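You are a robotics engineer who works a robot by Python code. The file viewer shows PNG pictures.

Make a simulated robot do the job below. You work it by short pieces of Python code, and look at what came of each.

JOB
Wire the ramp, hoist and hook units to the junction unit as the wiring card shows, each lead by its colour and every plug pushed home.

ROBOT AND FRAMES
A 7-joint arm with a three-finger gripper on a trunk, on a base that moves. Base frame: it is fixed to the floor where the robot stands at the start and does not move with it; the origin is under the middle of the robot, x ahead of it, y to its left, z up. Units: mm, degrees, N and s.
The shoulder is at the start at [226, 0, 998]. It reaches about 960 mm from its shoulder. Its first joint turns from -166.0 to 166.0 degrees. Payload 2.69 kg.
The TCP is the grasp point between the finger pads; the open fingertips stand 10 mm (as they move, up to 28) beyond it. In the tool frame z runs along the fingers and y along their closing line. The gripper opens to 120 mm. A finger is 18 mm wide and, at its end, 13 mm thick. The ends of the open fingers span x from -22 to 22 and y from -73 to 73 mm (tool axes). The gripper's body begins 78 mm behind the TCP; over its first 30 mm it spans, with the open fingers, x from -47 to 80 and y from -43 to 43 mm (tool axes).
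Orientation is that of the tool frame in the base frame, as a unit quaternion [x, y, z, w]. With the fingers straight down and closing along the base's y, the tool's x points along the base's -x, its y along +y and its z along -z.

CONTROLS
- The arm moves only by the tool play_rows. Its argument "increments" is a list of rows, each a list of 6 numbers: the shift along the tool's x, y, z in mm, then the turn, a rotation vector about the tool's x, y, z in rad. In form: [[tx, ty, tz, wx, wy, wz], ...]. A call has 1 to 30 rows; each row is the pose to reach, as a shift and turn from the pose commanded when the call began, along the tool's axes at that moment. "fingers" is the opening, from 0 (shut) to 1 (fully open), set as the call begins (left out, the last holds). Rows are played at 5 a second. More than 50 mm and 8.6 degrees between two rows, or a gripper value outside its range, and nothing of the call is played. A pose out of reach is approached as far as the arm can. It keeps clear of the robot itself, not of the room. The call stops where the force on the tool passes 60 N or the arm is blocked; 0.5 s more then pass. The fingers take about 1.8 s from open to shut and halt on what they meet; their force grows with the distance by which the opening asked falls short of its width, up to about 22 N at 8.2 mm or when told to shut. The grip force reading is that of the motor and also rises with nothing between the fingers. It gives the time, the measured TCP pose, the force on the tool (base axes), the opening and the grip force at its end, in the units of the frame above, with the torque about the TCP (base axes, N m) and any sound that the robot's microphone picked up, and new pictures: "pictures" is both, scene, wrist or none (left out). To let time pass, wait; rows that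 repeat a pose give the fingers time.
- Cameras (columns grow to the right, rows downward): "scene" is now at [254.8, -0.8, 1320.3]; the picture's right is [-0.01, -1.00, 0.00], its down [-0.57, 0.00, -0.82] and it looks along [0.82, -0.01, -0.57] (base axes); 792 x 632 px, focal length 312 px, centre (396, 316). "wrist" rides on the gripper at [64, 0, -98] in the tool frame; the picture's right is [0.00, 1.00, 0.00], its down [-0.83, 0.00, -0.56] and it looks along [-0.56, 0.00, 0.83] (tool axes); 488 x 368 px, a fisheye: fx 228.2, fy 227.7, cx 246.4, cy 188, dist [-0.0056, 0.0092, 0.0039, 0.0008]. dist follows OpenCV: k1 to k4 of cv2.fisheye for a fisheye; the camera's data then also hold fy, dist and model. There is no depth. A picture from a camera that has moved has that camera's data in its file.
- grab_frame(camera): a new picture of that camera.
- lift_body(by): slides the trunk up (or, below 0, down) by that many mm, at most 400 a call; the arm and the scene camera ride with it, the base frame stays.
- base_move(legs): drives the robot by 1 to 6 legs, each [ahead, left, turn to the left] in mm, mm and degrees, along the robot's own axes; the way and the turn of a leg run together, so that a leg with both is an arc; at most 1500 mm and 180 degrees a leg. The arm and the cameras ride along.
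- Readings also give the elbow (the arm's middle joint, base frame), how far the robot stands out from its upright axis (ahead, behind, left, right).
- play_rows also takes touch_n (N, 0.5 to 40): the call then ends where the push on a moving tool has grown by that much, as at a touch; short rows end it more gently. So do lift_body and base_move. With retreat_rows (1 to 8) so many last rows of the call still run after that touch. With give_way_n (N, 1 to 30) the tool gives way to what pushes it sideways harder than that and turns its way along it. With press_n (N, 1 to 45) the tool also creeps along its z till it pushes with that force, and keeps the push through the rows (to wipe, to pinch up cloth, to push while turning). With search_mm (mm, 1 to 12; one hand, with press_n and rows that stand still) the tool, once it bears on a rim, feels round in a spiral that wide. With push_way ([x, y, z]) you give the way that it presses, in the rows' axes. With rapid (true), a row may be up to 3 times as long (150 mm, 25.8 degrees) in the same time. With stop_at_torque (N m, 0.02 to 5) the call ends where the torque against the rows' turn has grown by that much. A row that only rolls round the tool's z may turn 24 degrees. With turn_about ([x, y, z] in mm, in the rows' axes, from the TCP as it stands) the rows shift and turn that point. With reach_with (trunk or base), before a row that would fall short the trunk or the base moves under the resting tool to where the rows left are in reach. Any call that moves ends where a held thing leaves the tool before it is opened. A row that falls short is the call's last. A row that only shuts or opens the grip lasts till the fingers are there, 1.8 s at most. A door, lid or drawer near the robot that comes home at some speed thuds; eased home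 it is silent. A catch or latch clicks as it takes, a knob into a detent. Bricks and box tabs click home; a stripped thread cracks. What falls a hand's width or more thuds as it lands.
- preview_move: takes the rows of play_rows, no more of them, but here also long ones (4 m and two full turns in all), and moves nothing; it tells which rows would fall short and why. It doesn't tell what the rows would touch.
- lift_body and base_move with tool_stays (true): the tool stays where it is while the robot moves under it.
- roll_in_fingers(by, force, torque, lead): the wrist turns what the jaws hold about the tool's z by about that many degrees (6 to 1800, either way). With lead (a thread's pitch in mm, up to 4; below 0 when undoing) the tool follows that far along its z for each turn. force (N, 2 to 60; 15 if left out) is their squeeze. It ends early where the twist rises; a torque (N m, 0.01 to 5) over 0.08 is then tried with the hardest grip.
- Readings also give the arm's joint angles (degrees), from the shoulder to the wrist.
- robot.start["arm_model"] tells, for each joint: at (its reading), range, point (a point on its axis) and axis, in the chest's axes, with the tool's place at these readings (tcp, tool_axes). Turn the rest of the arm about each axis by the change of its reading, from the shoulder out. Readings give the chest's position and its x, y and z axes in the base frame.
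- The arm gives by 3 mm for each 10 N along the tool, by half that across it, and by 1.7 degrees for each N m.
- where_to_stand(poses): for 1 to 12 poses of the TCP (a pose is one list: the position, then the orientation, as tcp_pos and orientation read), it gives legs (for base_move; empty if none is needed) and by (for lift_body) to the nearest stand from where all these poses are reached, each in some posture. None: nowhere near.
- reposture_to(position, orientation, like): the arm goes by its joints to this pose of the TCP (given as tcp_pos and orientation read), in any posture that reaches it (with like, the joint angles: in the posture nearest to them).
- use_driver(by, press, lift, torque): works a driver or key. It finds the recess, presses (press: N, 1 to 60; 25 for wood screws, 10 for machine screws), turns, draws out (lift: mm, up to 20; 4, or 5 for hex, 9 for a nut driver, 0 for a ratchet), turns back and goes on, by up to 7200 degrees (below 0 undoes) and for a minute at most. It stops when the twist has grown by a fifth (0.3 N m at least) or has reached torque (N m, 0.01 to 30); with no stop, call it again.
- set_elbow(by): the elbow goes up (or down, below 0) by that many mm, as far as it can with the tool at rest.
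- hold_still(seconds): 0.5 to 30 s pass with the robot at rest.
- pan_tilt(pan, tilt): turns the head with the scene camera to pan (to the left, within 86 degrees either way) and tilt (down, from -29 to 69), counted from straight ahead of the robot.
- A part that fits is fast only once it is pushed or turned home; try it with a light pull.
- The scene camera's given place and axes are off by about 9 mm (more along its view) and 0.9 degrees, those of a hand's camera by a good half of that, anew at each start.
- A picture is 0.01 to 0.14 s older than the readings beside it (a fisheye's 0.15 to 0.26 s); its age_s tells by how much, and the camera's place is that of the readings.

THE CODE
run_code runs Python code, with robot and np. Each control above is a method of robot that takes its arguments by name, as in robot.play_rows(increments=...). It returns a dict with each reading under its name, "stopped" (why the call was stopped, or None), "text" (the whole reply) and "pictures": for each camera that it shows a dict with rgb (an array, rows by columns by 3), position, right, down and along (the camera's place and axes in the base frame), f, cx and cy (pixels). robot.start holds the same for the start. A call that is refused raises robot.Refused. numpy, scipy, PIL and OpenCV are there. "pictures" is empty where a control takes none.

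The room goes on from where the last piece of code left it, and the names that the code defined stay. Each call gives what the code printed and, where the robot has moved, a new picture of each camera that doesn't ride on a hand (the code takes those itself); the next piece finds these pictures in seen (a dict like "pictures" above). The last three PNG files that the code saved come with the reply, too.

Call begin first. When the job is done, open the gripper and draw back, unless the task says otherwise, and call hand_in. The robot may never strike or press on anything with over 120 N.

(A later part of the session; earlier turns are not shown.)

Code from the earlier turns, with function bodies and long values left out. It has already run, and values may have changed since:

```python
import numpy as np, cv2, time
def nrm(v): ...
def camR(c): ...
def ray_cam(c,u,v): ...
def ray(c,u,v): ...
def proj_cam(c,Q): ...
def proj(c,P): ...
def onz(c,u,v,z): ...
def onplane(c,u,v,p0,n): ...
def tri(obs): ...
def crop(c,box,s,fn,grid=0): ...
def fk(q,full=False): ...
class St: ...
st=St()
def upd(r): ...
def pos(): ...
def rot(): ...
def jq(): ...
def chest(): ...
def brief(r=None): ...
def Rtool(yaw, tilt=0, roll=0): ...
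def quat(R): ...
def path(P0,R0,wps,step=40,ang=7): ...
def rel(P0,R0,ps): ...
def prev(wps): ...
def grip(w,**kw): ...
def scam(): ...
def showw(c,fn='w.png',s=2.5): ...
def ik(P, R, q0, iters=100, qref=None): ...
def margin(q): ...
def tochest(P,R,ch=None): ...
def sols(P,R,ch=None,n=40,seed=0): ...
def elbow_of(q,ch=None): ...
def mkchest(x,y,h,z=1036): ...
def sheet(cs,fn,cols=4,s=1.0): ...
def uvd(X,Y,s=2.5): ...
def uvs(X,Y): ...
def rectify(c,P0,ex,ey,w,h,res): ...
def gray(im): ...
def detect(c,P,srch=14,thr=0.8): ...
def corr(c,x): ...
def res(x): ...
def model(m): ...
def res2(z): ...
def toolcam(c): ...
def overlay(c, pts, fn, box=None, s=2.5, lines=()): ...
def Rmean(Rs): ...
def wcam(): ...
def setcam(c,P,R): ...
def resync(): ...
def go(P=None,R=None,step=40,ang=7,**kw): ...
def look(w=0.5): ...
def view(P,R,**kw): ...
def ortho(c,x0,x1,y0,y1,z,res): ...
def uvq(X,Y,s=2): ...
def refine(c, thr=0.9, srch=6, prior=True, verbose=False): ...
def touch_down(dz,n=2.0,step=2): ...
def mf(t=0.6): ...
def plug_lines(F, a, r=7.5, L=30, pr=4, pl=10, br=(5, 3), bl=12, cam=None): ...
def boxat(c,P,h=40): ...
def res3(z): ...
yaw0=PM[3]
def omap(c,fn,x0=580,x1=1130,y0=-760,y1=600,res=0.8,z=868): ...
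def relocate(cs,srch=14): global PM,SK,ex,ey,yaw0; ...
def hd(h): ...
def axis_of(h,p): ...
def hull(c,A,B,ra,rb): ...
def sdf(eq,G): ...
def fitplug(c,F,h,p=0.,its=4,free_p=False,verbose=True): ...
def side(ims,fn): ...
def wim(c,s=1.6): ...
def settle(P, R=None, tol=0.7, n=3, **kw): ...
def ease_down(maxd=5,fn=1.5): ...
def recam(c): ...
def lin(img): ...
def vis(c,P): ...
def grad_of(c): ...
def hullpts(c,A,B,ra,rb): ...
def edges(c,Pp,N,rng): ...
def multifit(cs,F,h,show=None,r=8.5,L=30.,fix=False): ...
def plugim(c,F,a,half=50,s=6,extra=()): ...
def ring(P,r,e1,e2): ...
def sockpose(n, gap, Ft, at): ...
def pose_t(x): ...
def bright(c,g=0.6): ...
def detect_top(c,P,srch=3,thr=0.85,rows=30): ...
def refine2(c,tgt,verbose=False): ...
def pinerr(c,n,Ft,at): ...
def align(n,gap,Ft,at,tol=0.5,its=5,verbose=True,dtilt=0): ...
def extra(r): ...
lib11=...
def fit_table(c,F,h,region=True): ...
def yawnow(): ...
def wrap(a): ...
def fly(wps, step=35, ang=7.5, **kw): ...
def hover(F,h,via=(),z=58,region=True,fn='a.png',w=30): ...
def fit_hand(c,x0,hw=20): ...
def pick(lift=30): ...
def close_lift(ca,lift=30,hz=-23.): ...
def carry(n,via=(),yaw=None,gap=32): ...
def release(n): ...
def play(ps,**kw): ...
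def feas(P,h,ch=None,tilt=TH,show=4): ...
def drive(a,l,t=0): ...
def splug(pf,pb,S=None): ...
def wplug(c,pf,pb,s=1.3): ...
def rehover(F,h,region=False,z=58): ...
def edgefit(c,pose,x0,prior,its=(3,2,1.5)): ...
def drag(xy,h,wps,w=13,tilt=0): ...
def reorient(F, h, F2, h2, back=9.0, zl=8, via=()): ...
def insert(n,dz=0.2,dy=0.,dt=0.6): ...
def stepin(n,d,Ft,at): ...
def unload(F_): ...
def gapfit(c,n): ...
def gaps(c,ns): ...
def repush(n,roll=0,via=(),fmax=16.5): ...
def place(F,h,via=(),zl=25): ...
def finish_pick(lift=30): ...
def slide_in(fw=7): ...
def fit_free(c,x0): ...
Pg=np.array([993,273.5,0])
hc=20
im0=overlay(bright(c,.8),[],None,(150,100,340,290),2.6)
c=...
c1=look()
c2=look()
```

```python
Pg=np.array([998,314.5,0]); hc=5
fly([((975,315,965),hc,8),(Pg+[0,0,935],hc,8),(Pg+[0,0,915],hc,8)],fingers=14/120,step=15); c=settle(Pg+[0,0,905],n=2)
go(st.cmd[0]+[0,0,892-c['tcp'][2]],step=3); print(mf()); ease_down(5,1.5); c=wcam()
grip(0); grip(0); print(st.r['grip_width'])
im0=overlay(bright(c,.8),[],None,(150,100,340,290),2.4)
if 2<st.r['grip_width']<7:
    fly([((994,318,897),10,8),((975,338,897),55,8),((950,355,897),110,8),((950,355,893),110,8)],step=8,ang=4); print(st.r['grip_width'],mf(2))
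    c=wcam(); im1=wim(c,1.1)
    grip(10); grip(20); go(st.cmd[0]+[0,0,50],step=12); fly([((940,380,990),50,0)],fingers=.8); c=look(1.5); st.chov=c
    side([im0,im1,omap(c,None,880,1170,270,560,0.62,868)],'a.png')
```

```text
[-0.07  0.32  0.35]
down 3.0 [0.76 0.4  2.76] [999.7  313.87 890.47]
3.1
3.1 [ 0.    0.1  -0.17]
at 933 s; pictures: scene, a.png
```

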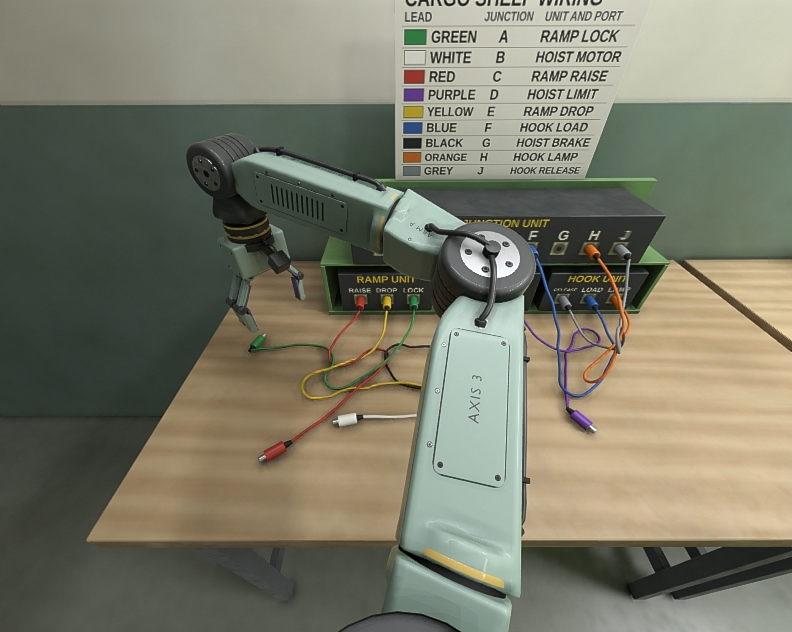

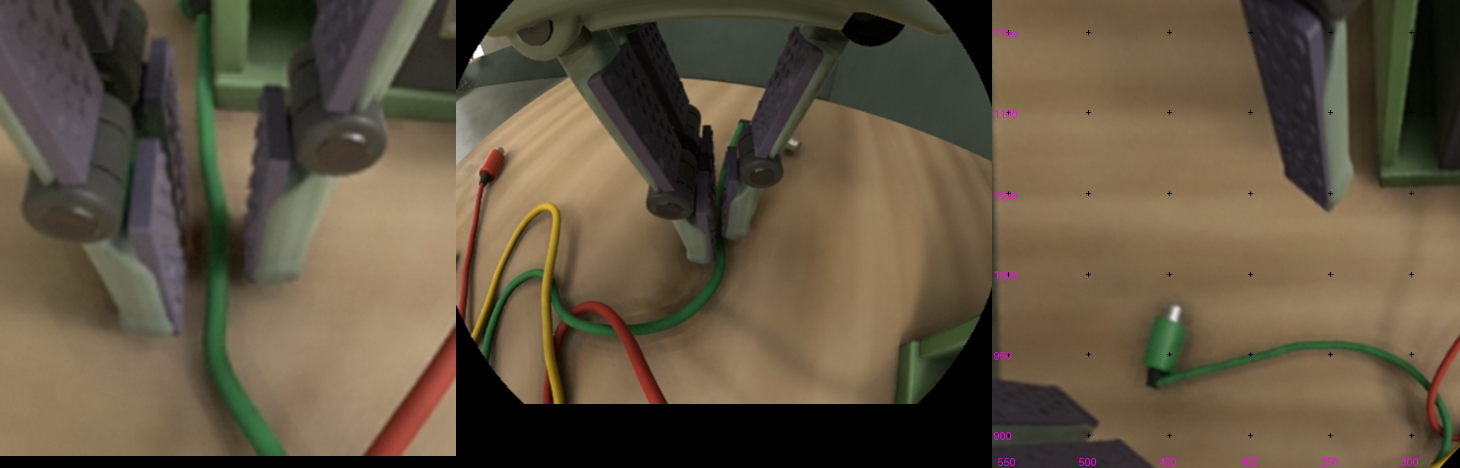

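```python
if reorient((970,449),-15,(944,495),70):
    hover((944,495),70)
```

```text
plug [970.4  449.47 869.  ] h -17.7 dil -0.16 err 0.26
[-0.17  0.03  0.34]
width 18.0
[ 0.01  0.05 -0.16]
  plug [944.88 497.42 869.  ] h 72.7 dil -0.58 err 0.31
  q [ 19.2 101.  -82.7  92.7  99.5 -82.9   7.6] elb [803.9, 70.3, 1110.9]
at 950 s; pictures: scene, b.png, a.png
```

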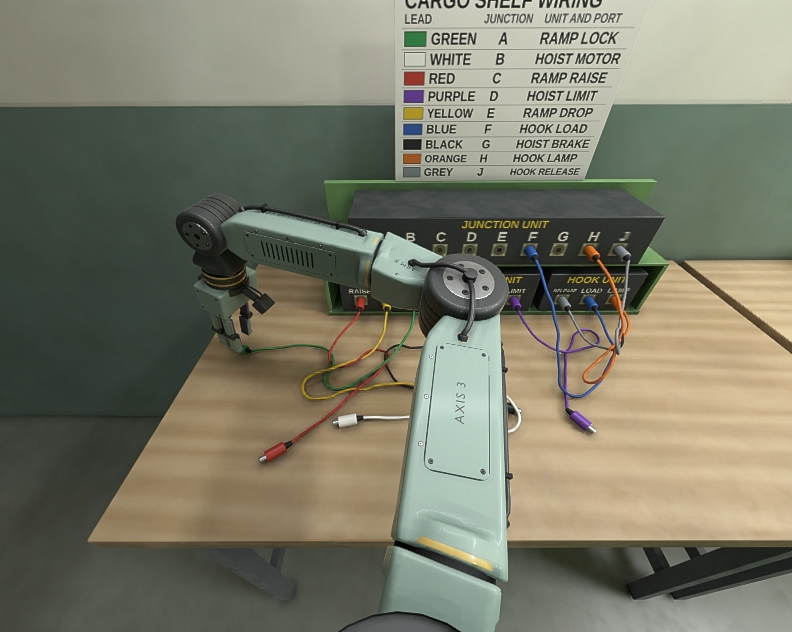

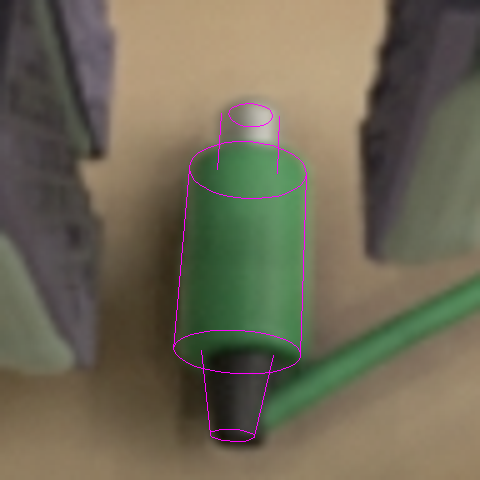

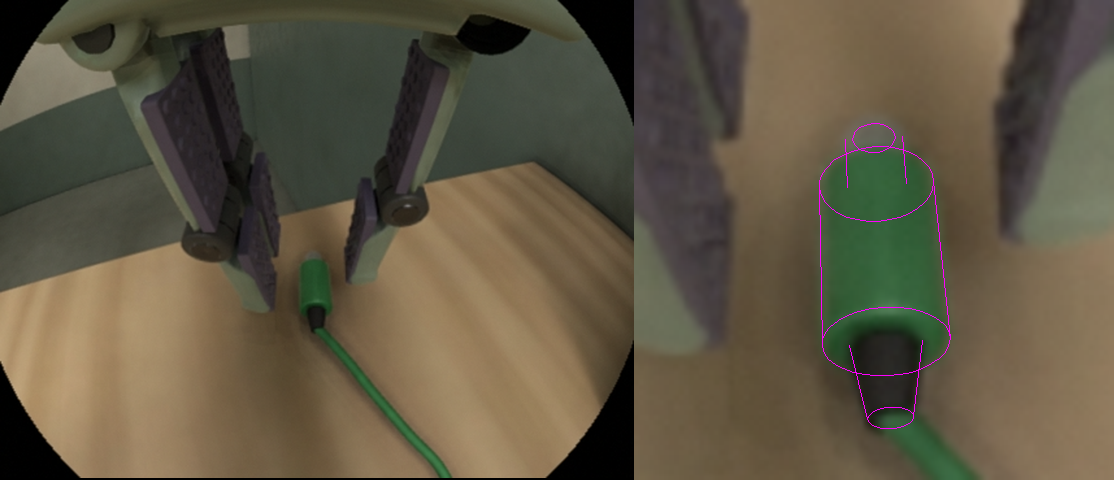

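```python
if pick():
    print(carry('A',via=[((935,420,985),50),((930,290,1060),10)]))
```

```text
plug [945.42 497.82 869.  ] h 72.6 dil -0.29 err 0.17
  contact [0.26 0.5  4.18] z 893.1
  before [ 28.6   -0.7  -23.    -0.14  -0.    -0.41]
  width 17.3 17.3 F [0.1, 0.12, -0.05]
  in hand [ 28.87   1.02 -23.     0.23  -0.    -0.28] err 0.25
  F [0.25, -0.1, -0.09] w 17.3 q [ 46.3 109.2 -70.   91.5  99.1 -99.7  50.4] elb [719.9, -68.1, 1163.9]
  in hand [ 29.27   0.8  -23.     0.06  -0.    -0.09] err 0.29
True
at 966 s; pictures: scene, a.png, b.png
```

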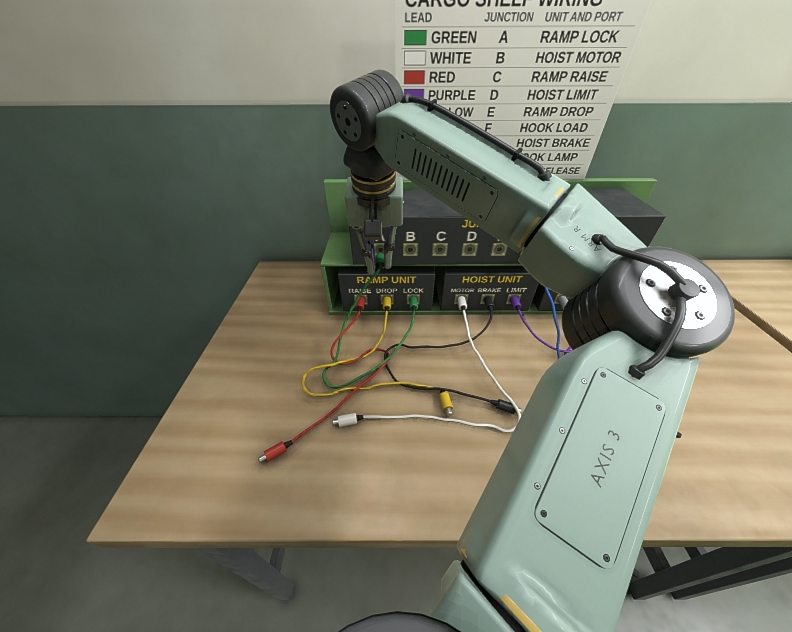

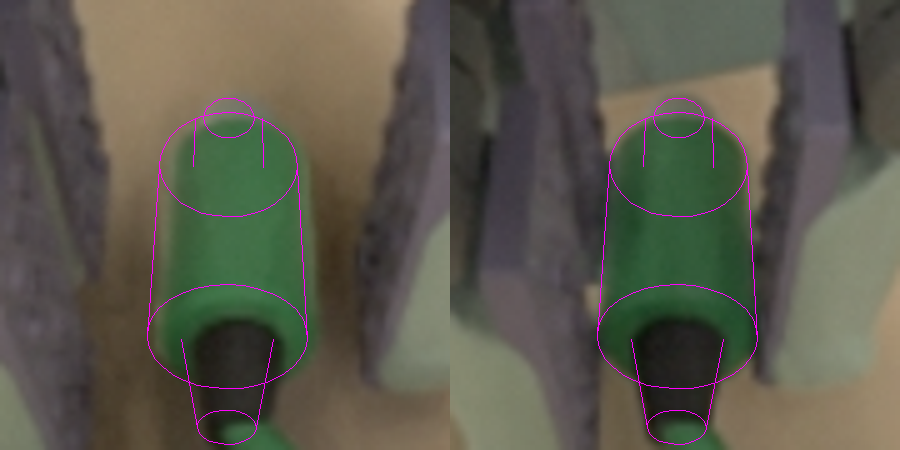

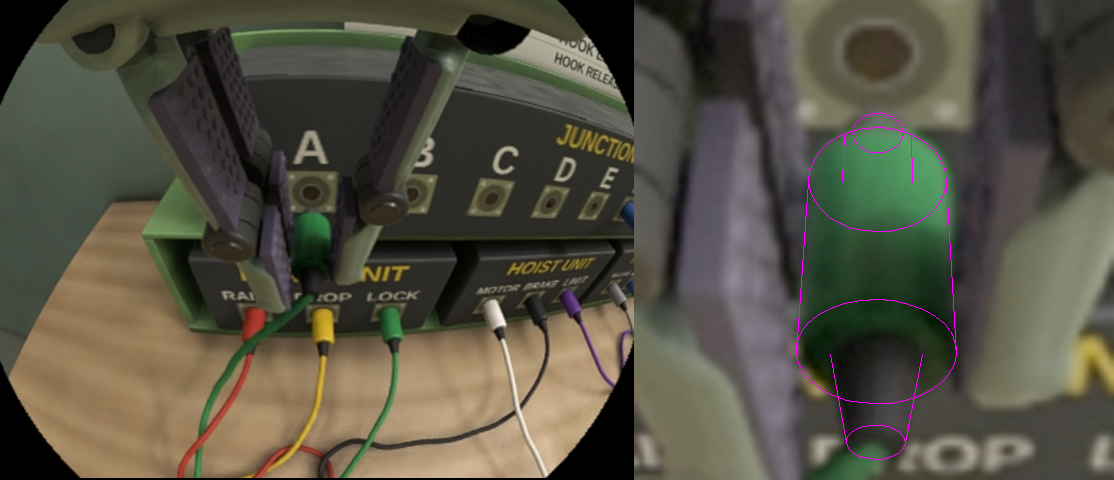

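```python
st.x[0]=29.0
if insert('A'):
    release('A')
    S=scam(); Fr,hr=splug((264,458),(283,445),S); Fr=Fr+[11,0,0]
    hover(Fr,hr,via=[((900,240,1090),10),((780,300,1000),90)])
```

```text
depth/force: 0.0/2 1.5/5 3.7/7 4.3/9 5.0/12 8.0/10* 8.9/10 8.9/14 9.2/20 | last [9.18 0.42 0.19] [-20.19  -0.97  -0.3 ]
[697.21 353.03 869.  ] 134.3
  plug [714.49 349.53 869.  ] h 125.8 dil -0.18 err 0.31
  q [ 40.1  90.2 -68.7 129.8 112.9 -95.2 -38. ] elb [759.4, -55.4, 1049.6]
at 988 s; pictures: scene, b.png, a.png
```

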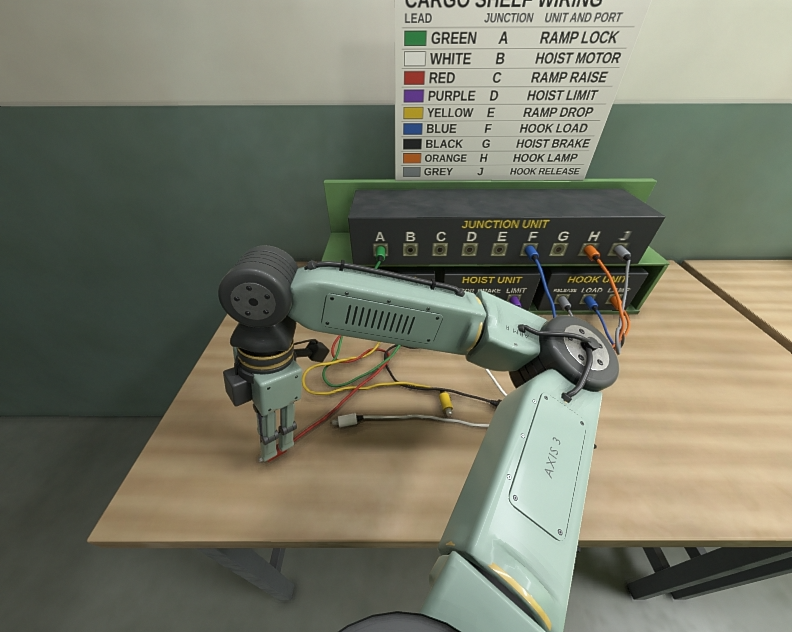

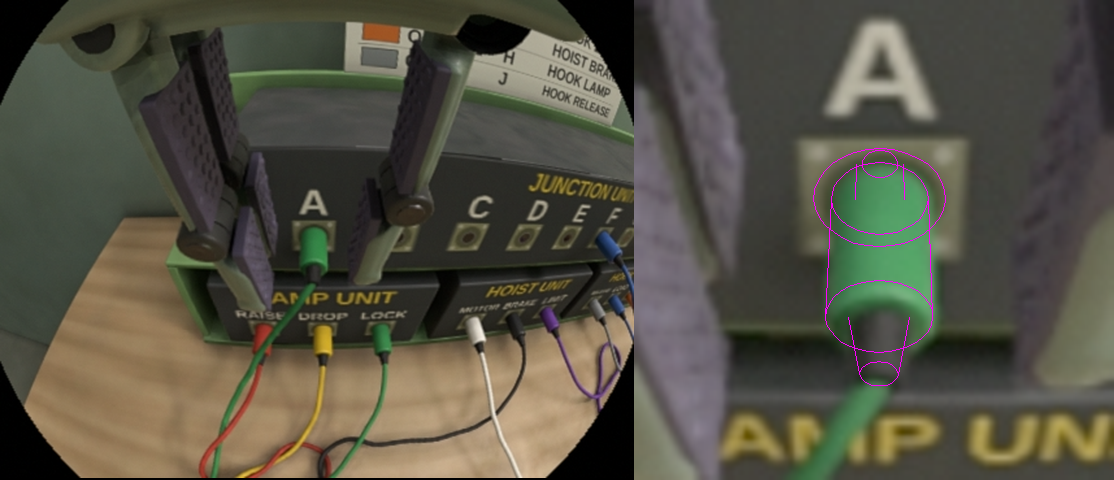

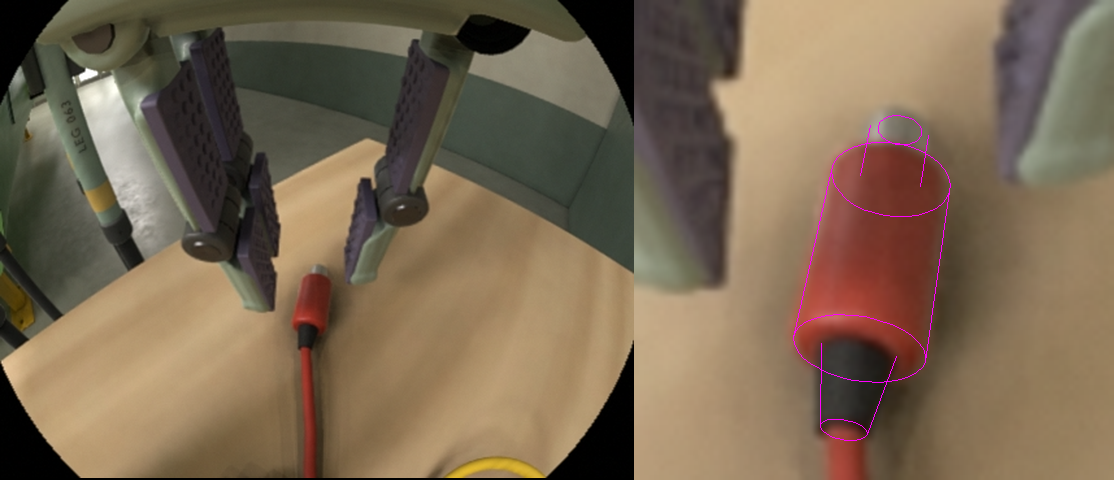

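```python
if pick():
    print(carry('C',via=[((760,280,990),110),((830,170,1055),50),((920,90,1075),5)]))
```

```text
plug [715.69 349.44 869.  ] h 126.8 dil -0.37 err 0.26
  contact [ 0.02 -0.53  1.73] z 892.6
  before [ 27.96   0.84 -23.     1.68  -0.    -0.24]
  width 17.4 17.4 F [0.25, 0.28, 0.09]
  in hand [ 27.63   1.07 -23.     0.39  -0.    -0.39] err 0.23
  F [-0.41, 0.14, -0.27] w 17.4 q [ 60.  110.4 -72.1  90.1 102.6 -95.3  36.5] elb [662.2, -120.5, 1174.8]
  in hand [ 27.76   0.8  -23.     0.1   -0.    -0.14] err 0.30
True
at 1007 s; pictures: scene, a.png, b.png
```

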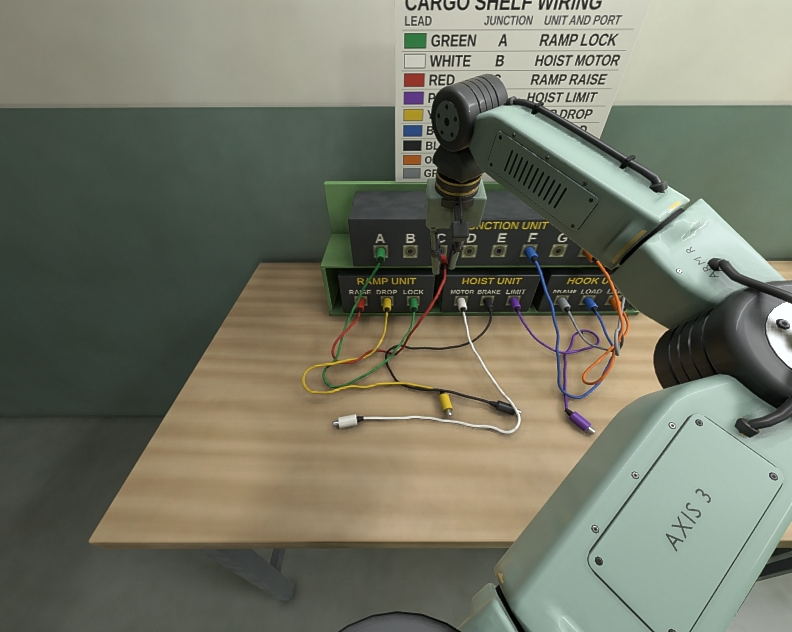

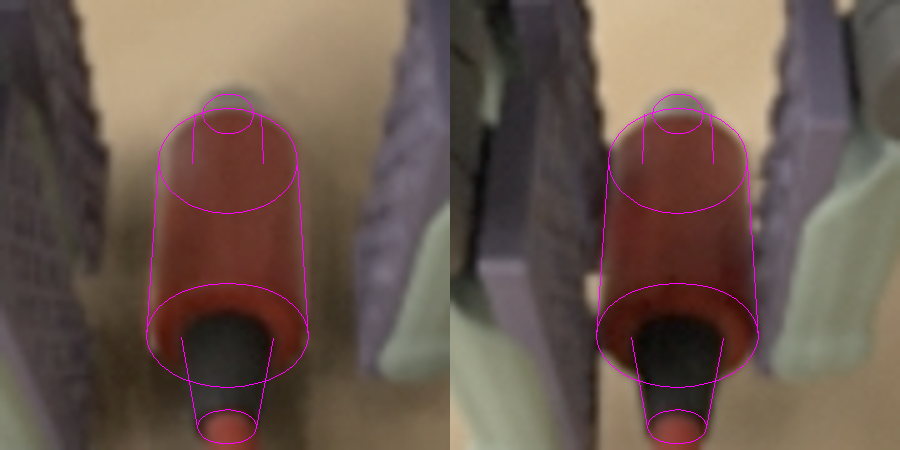

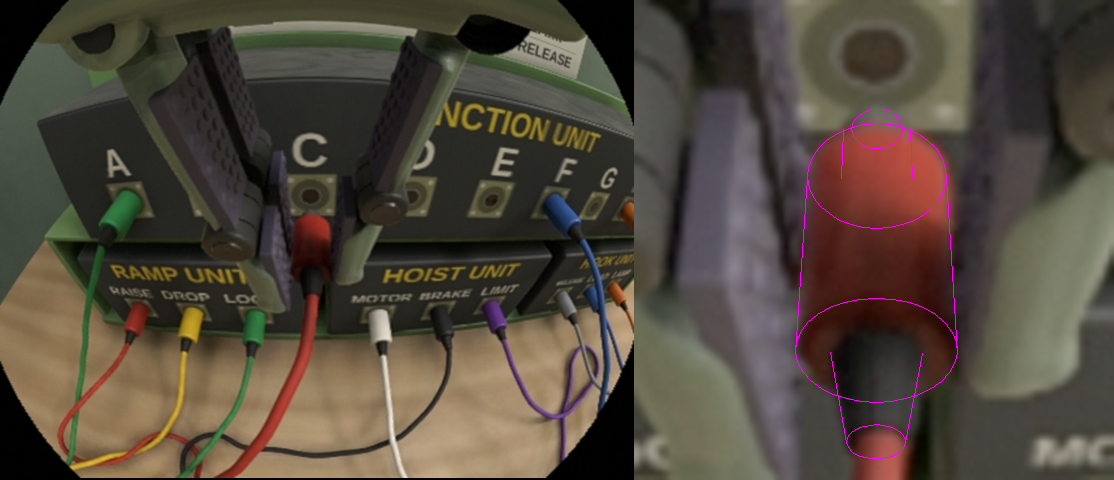

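```python
st.x[0]=27.9
if insert('C'):
    release('C'); repush('C')
    S=scam(); Fw,hw=splug((338,423),(356,420),S); Fw=Fw+[8,0,0]
    hover(Fw,hw,via=[((900,100,1090),10),((810,180,1000),70)])
```

```text
depth/force: -0.8/1 1.0/4 2.0/4 3.6/8 4.9/12 6.5/11 8.9/10* 8.8/13 8.9/17 | last [8.86 0.24 0.59] [-16.66   0.85   1.1 ]
  at [-0.8   0.04  0.99] F [ 0.09 -0.04 -0.17] ['E']
  w 17.8 [-0.45 -0.57  0.4 ]
   -0.7/6 -0.2/12 -0.4/15 -0.2/17 [-17.01   0.78   1.04]
[763.04 251.02 869.  ] 103.4
  plug [776.61 247.29 869.  ] h 103.9 dil 0.34 err 0.10
  q [ 61.5  89.8 -67.4 131.5 111.8 -94.7 -27. ] elb [673.8, -152.8, 1038.9]
at 1045 s; pictures: scene, b.png, a.png
```

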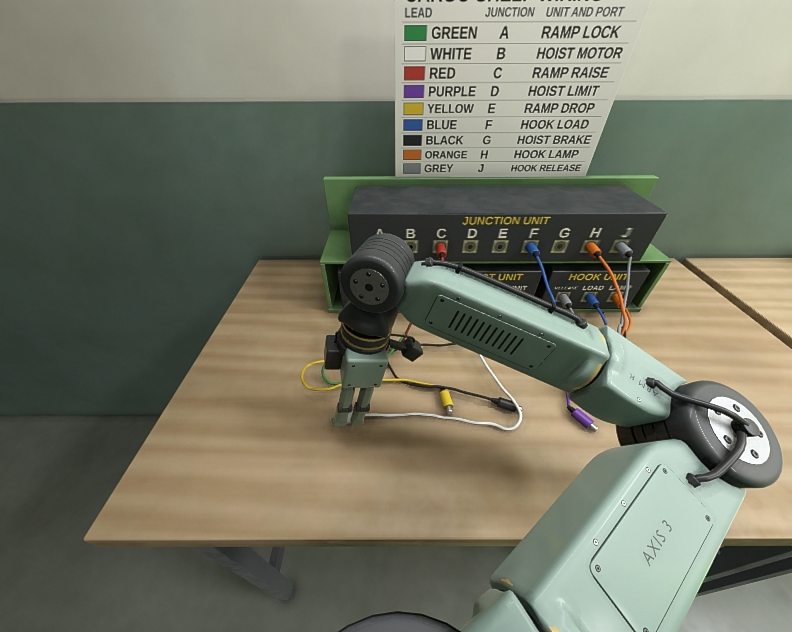

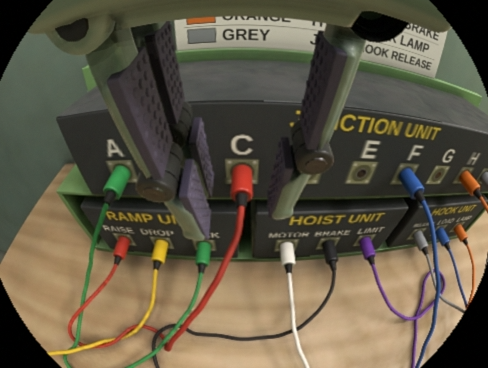

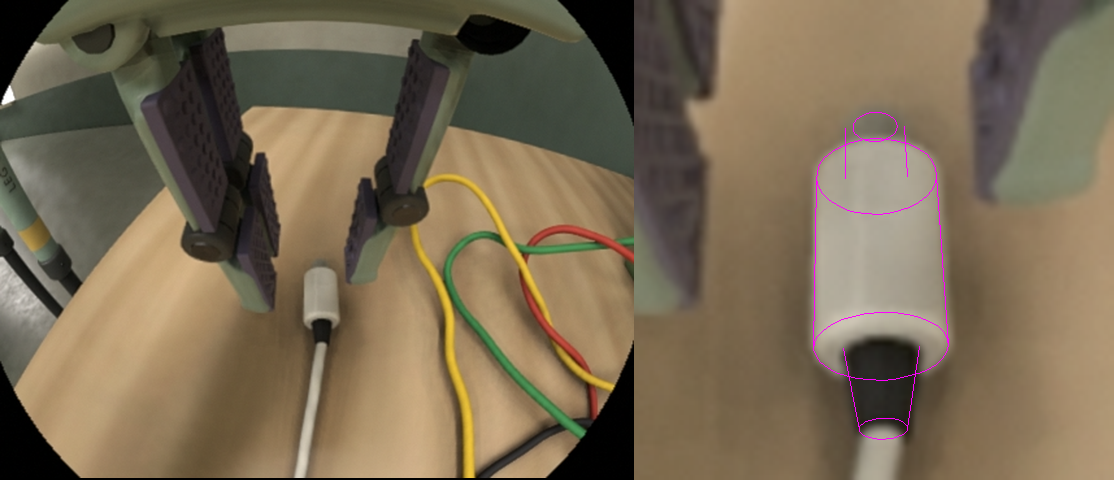

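```python
src=lib11[lib11.index('def fly'):lib11.index('def hover')].replace("if 'short' in r['text'] and not r['text'].lower().startswith(('no ','all')): print('PREVIEW:',r['text'])","if r['text']!='every row is in reach': st.yaw=yb; raise RuntimeError('PREVIEW: '+r['text'])").replace("    y0=st.yaw+wrap","    yb=st.yaw; y0=st.yaw+wrap")
exec(src)
if pick():
    fly([((800,150,1020),70,20),((850,70,1180),30,45),((870,70,1290),25,60)],step=25,ang=6); print(mf(),jq())
```

```text
plug [776.51 248.04 869.  ] h 103.6 dil 0.40 err 0.16
  contact [-0.08  0.19  5.49] z 892.5
  before [ 29.9    0.2  -23.    -0.01  -0.     0.22]
  width 17.8 17.8 F [0.43, -0.24, -0.3]
  in hand [ 31.16   0.76 -23.    -0.98  -0.     0.02] err 0.24
[-0.16  0.21 -0.69] [ 85.4 103.2 -33.1 111.3 108.6 -77.6  20.9]
at 1061 s; pictures: scene, a.png
```

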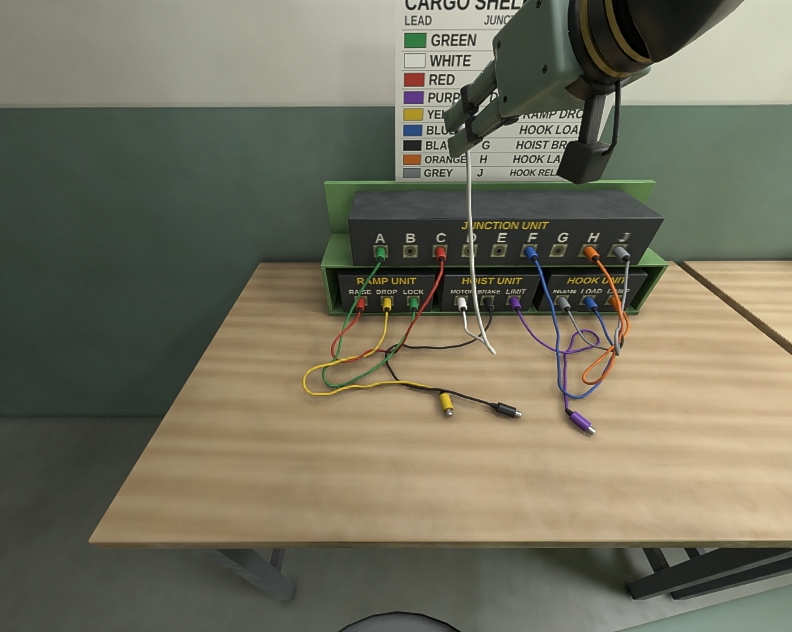

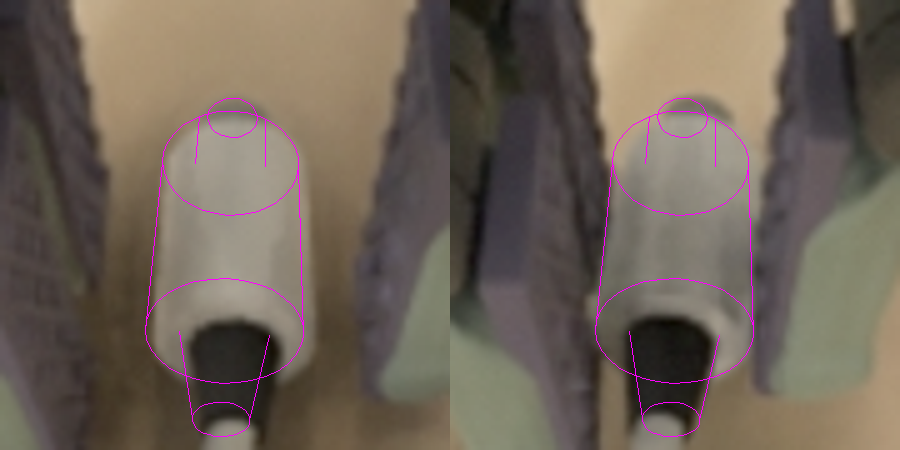

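```python
st.x=fit_free(st.clift,[30.3,-.5,-23,-5,0,0])
fly([((860,300,1250),35,55),((850,400,1130),35,25),((880,330,1085),20,14)],step=25,ang=6); print(mf())
print(carry('B',via=[((920,200,1090),5)])); x2=fit_free(st.ccar,st.x)
side([plugim(toolcam(bright(k,.8)),*pose_t(x_),42,6) for k,x_ in ((st.clift,st.x),(st.ccar,x2))],'a.png')
```

```text
free [ 30.47  -0.97 -23.    -5.9   -0.     0.02] 0.29
[-0.02 -0.09 -0.26]
  F [-0.33, -0.32, 0.0] w 17.6 q [  52.5  104.1  -65.5   92.1   96.7 -102.1   38.4] elb [702.5, -106.8, 1144.1]
  in hand [ 30.75   0.29 -23.    -1.68  -0.    -0.09] err 0.35
True
  free [ 30.87  -0.37 -23.    -3.9   -0.     0.18] 0.24
at 1071 s; pictures: scene, b.png, a.png
```

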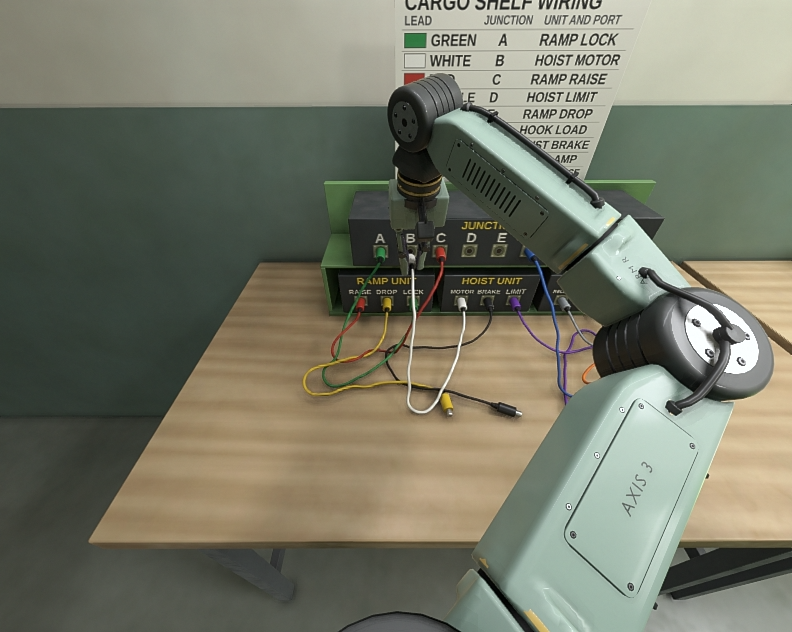

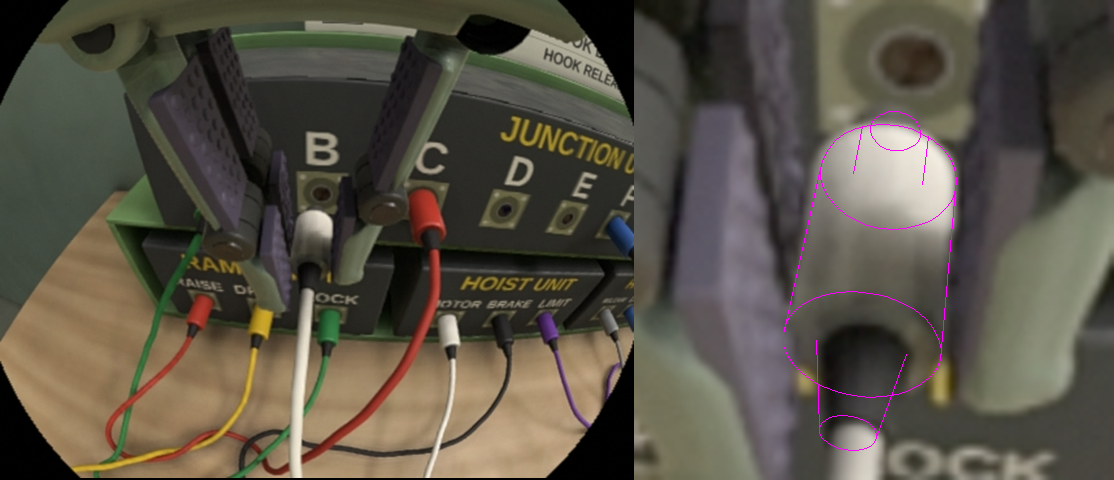

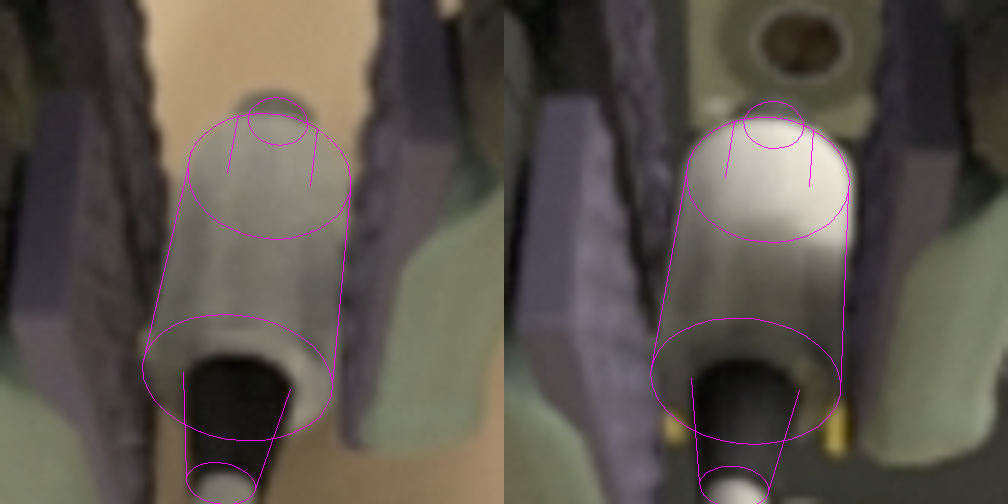

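```python
st.x=np.array([30.1,-.35,-23,-4.,0,0])
if insert('B'):
    release('B')
    fly([((900,100,1110),0),((810,-10,1040),0,0)],fingers=1.0); c1=look()
    omap(c1,'a.png',730,1000,-240,230,0.42,867)
```

```text
depth/force: -1.7/0 0.4/3 2.3/6 3.1/8 3.9/10 6.5/10 8.5/11* 8.4/15 8.6/21 | last [ 8.57 -0.25  0.57] [-20.6    1.1   -0.39]
at 1092 s; pictures: scene, b.png, a.png
```

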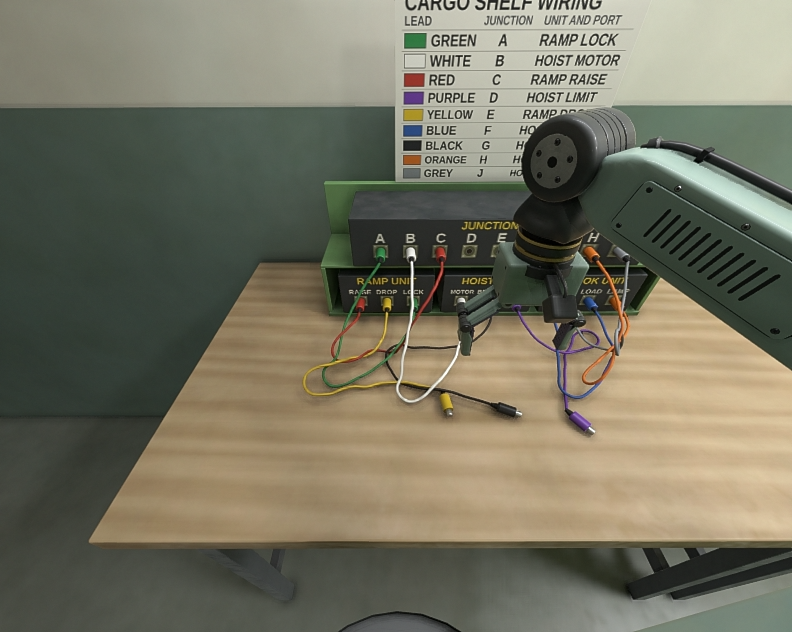

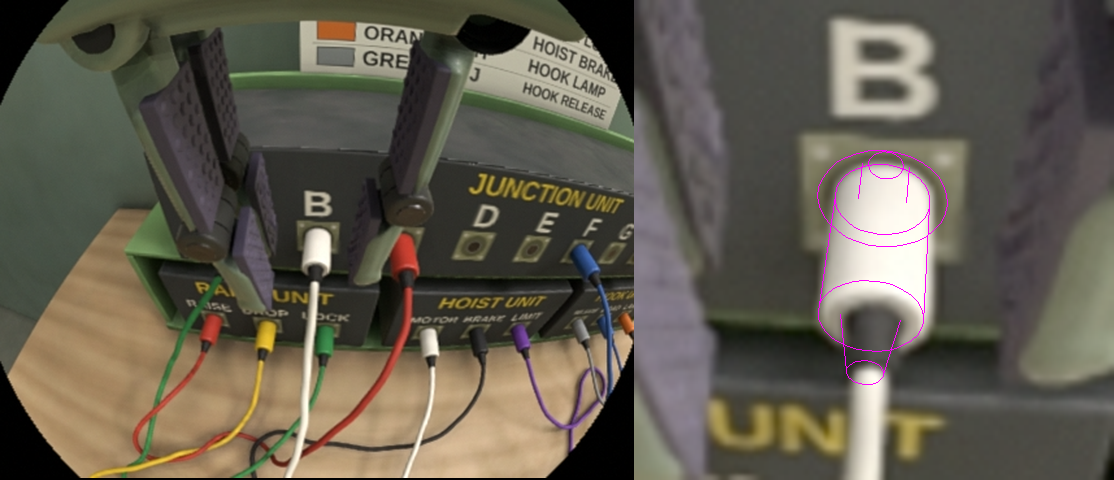

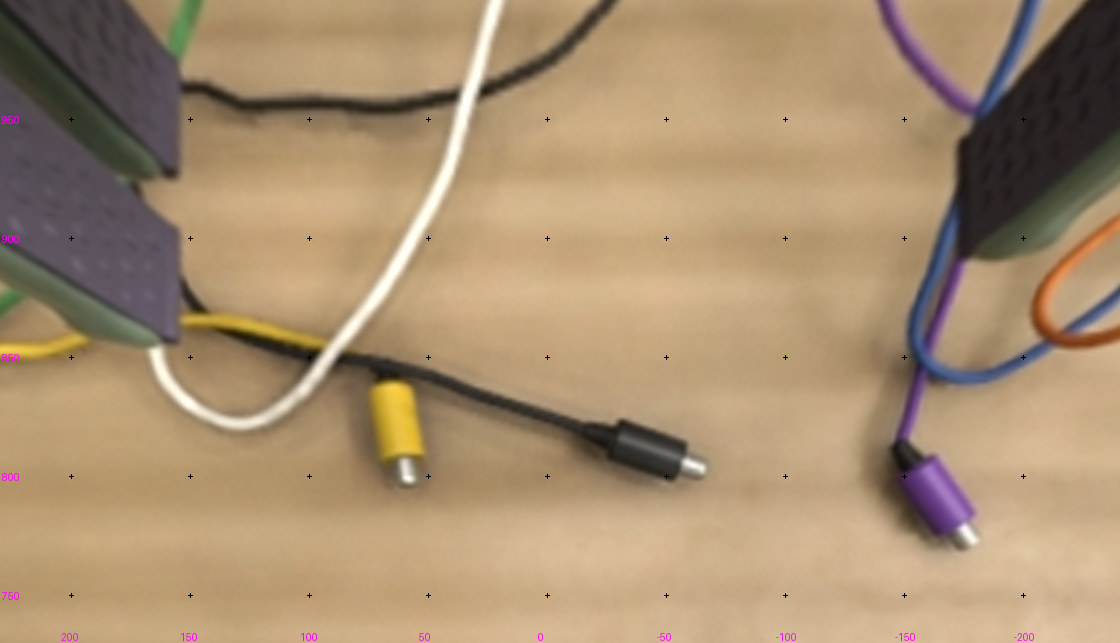

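```python
err=hover((806,-57),-107,fn='c.png')
if err<.25 and pick():
    for P in [(830,-70,960),(845,-120,990),(855,-170,1005),(860,-215,1015)]:
        fly([(P,-95)],step=12,ang=4); F_=mf(); print(P,F_,st.r['grip_width'])
        if np.linalg.norm(F_)>3: break
```

```text
plug [805.62 -59.04 869.  ] h -108.2 dil -0.03 err 0.12
  q [ 84.5 110.7 -81.2 122.2 104.9 -98.1 148.3] elb [538.2, -191.3, 1169.9]
  plug [806.12 -56.38 869.  ] h -108.0 dil -0.08 err 0.19
  contact [-0.19 -2.13  3.15] z 892.3
  before [ 30.51   0.02 -23.     0.08  -0.    -0.05]
  width 18.2 17.4 F [-0.08, 0.3, -0.4]
  in hand [ 30.9    1.15 -23.     0.39  -0.    -0.02] err 0.28
(830, -70, 960) [-0.06  0.13 -0.61] 17.4
(845, -120, 990) [ 0.02  0.33 -0.7 ] 17.4
(855, -170, 1005) [-0.23  0.41 -0.3 ] 17.4
(860, -215, 1015) [ 0.22  0.95 -0.38] 17.4
at 1116 s; pictures: scene, c.png, a.png
```

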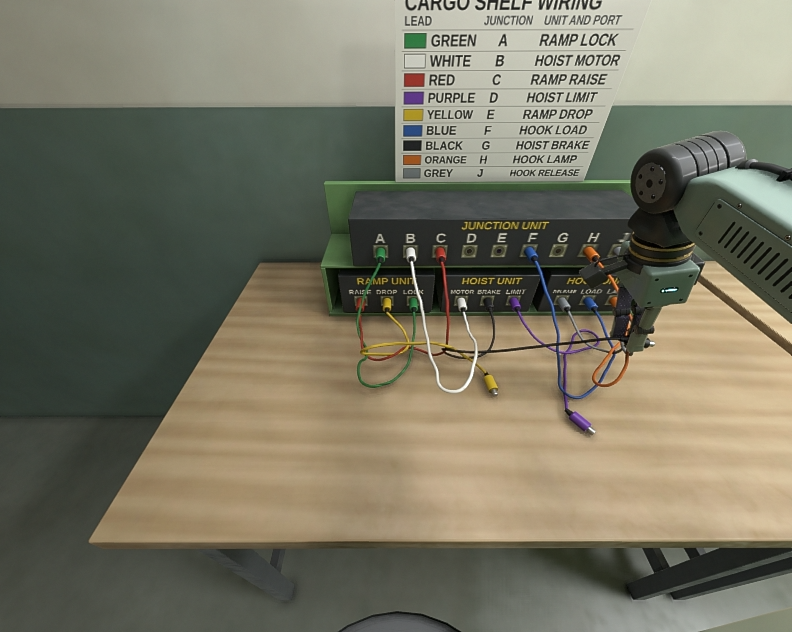

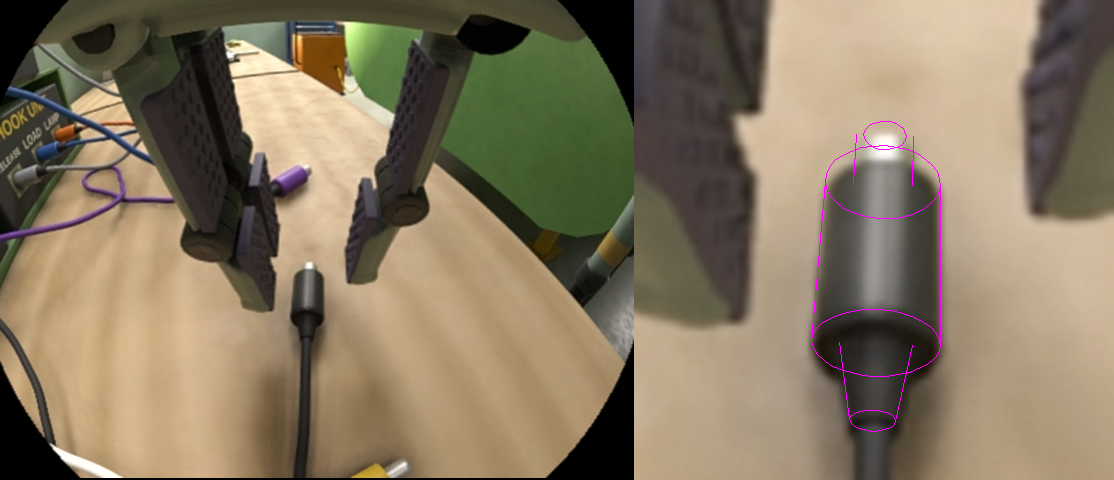

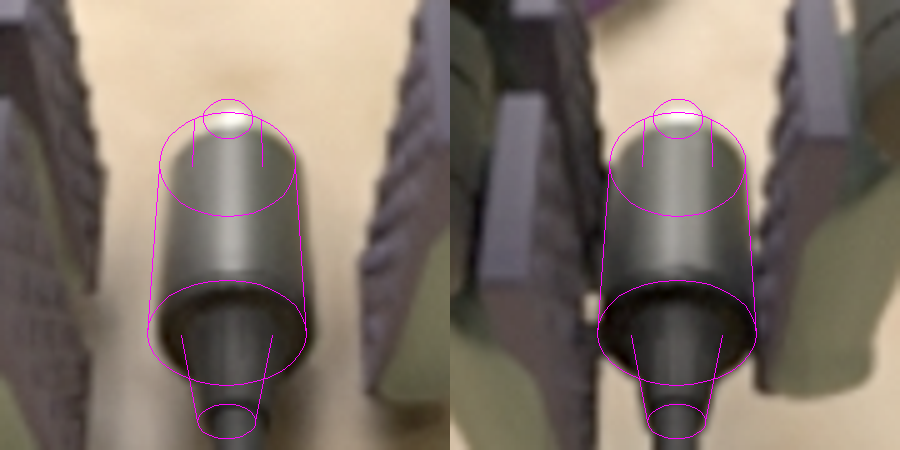

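```python
st.x[0]=30.3
print(carry('G',via=[((880,-195,1075),-60),((930,-172,1078),-10)])); x2=fit_free(st.ccar,st.x)
side([plugim(toolcam(bright(st.ccar,.55)),*pose_t(x2),42,6),overlay(toolcam(bright(st.ccar,.55)),[],None,boxat(toolcam(st.ccar),pose_t(x2)[0]-12*pose_t(x2)[1],42),6)],'a.png')
```

```text
F [-0.32, 0.55, -0.46] w 17.4 q [ 69.2 105.4 -71.   66.8  96.5 -99.3   2.9] elb [624.0, -166.9, 1143.7]
  in hand [ 30.61   1.05 -23.    -0.15  -0.    -0.19] err 0.33
True
  free [ 30.63   0.82 -23.    -0.62  -0.    -0.12] 0.28
at 1121 s; pictures: scene, b.png, a.png
```

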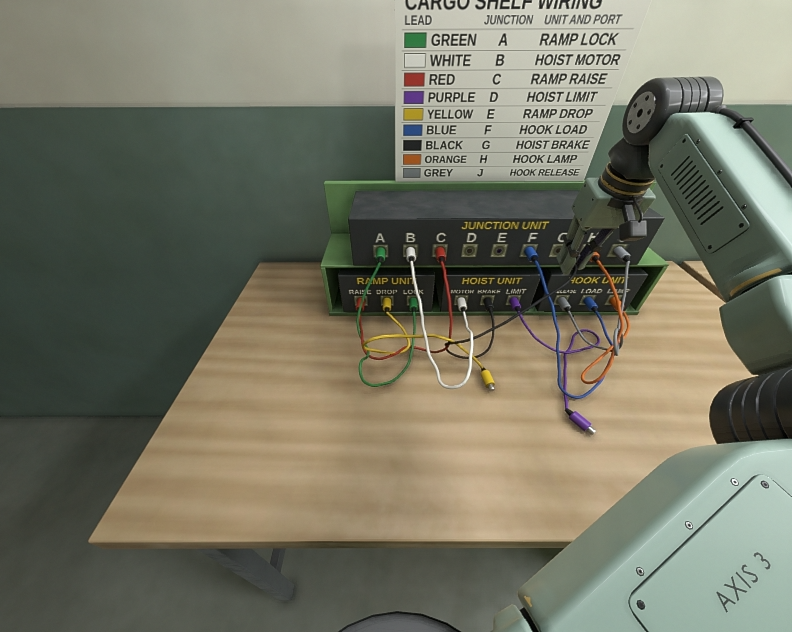

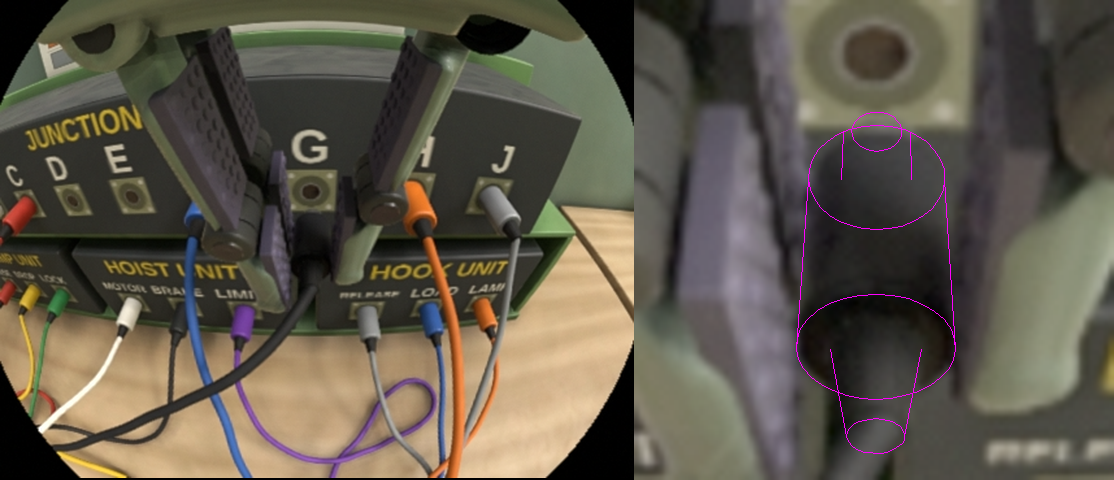

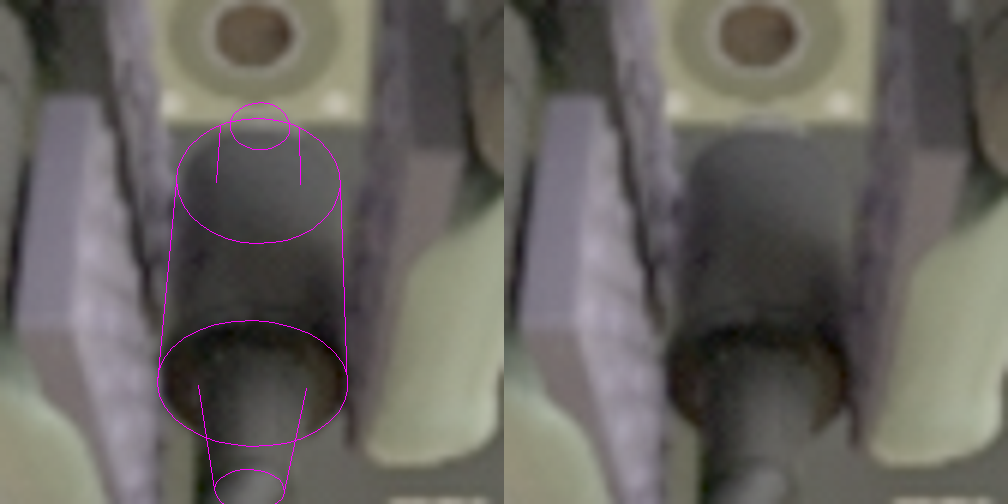

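```python
for k in (st.clift,):
    x,err=edgefit(toolcam(k),pose_t,[28.2,.9,-23,0,-4,-.3],lambda x:[(x[2]+23)*20,(x[4]+4)*.1,x[3]*.3],its=(2,1.5,1.2)); print(x,err)
side([plugim(toolcam(bright(k,.6)),*pose_t(x),42,6) for k in (st.clift,st.ccar)],'a.png')
```

```text
[ 28.35   0.93 -23.     0.01  -7.24  -0.28] 0.23276157062794028
at 1121 s; pictures: a.png
```

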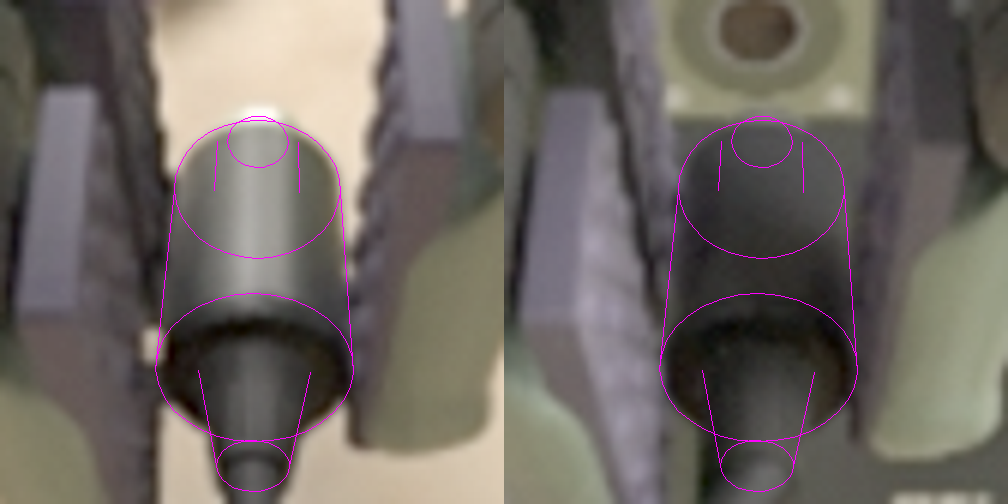

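```python
st.x=np.array([28.2,.9,-23,0,-3.,0])
if insert('G'):
    release('G'); repush('G')
    fly([((900,-120,1110),0),((830,-70,1030),0,0)],fingers=1.0); c1=look()
    omap(c1,'a.png',730,1030,-260,130,0.42,867)
```

```text
depth/force: -0.6/0 1.2/3 1.8/5 3.2/6 4.4/10 7.0/10 8.8/10* 9.4/11 9.4/14 9.2/16 | last [ 9.24  0.27 -0.  ] [-16.28   2.05  -1.68]
  at [-0.22  0.14 -0.29] F [-0.01  0.07  0.21] ['D', 'E', 'G']
  w 17.5 [-0.41  0.77 -0.12]
   -0.0/5 -0.1/8 0.2/17 [-16.63   4.06   0.18]
at 1158 s; pictures: scene, b.png, a.png
```

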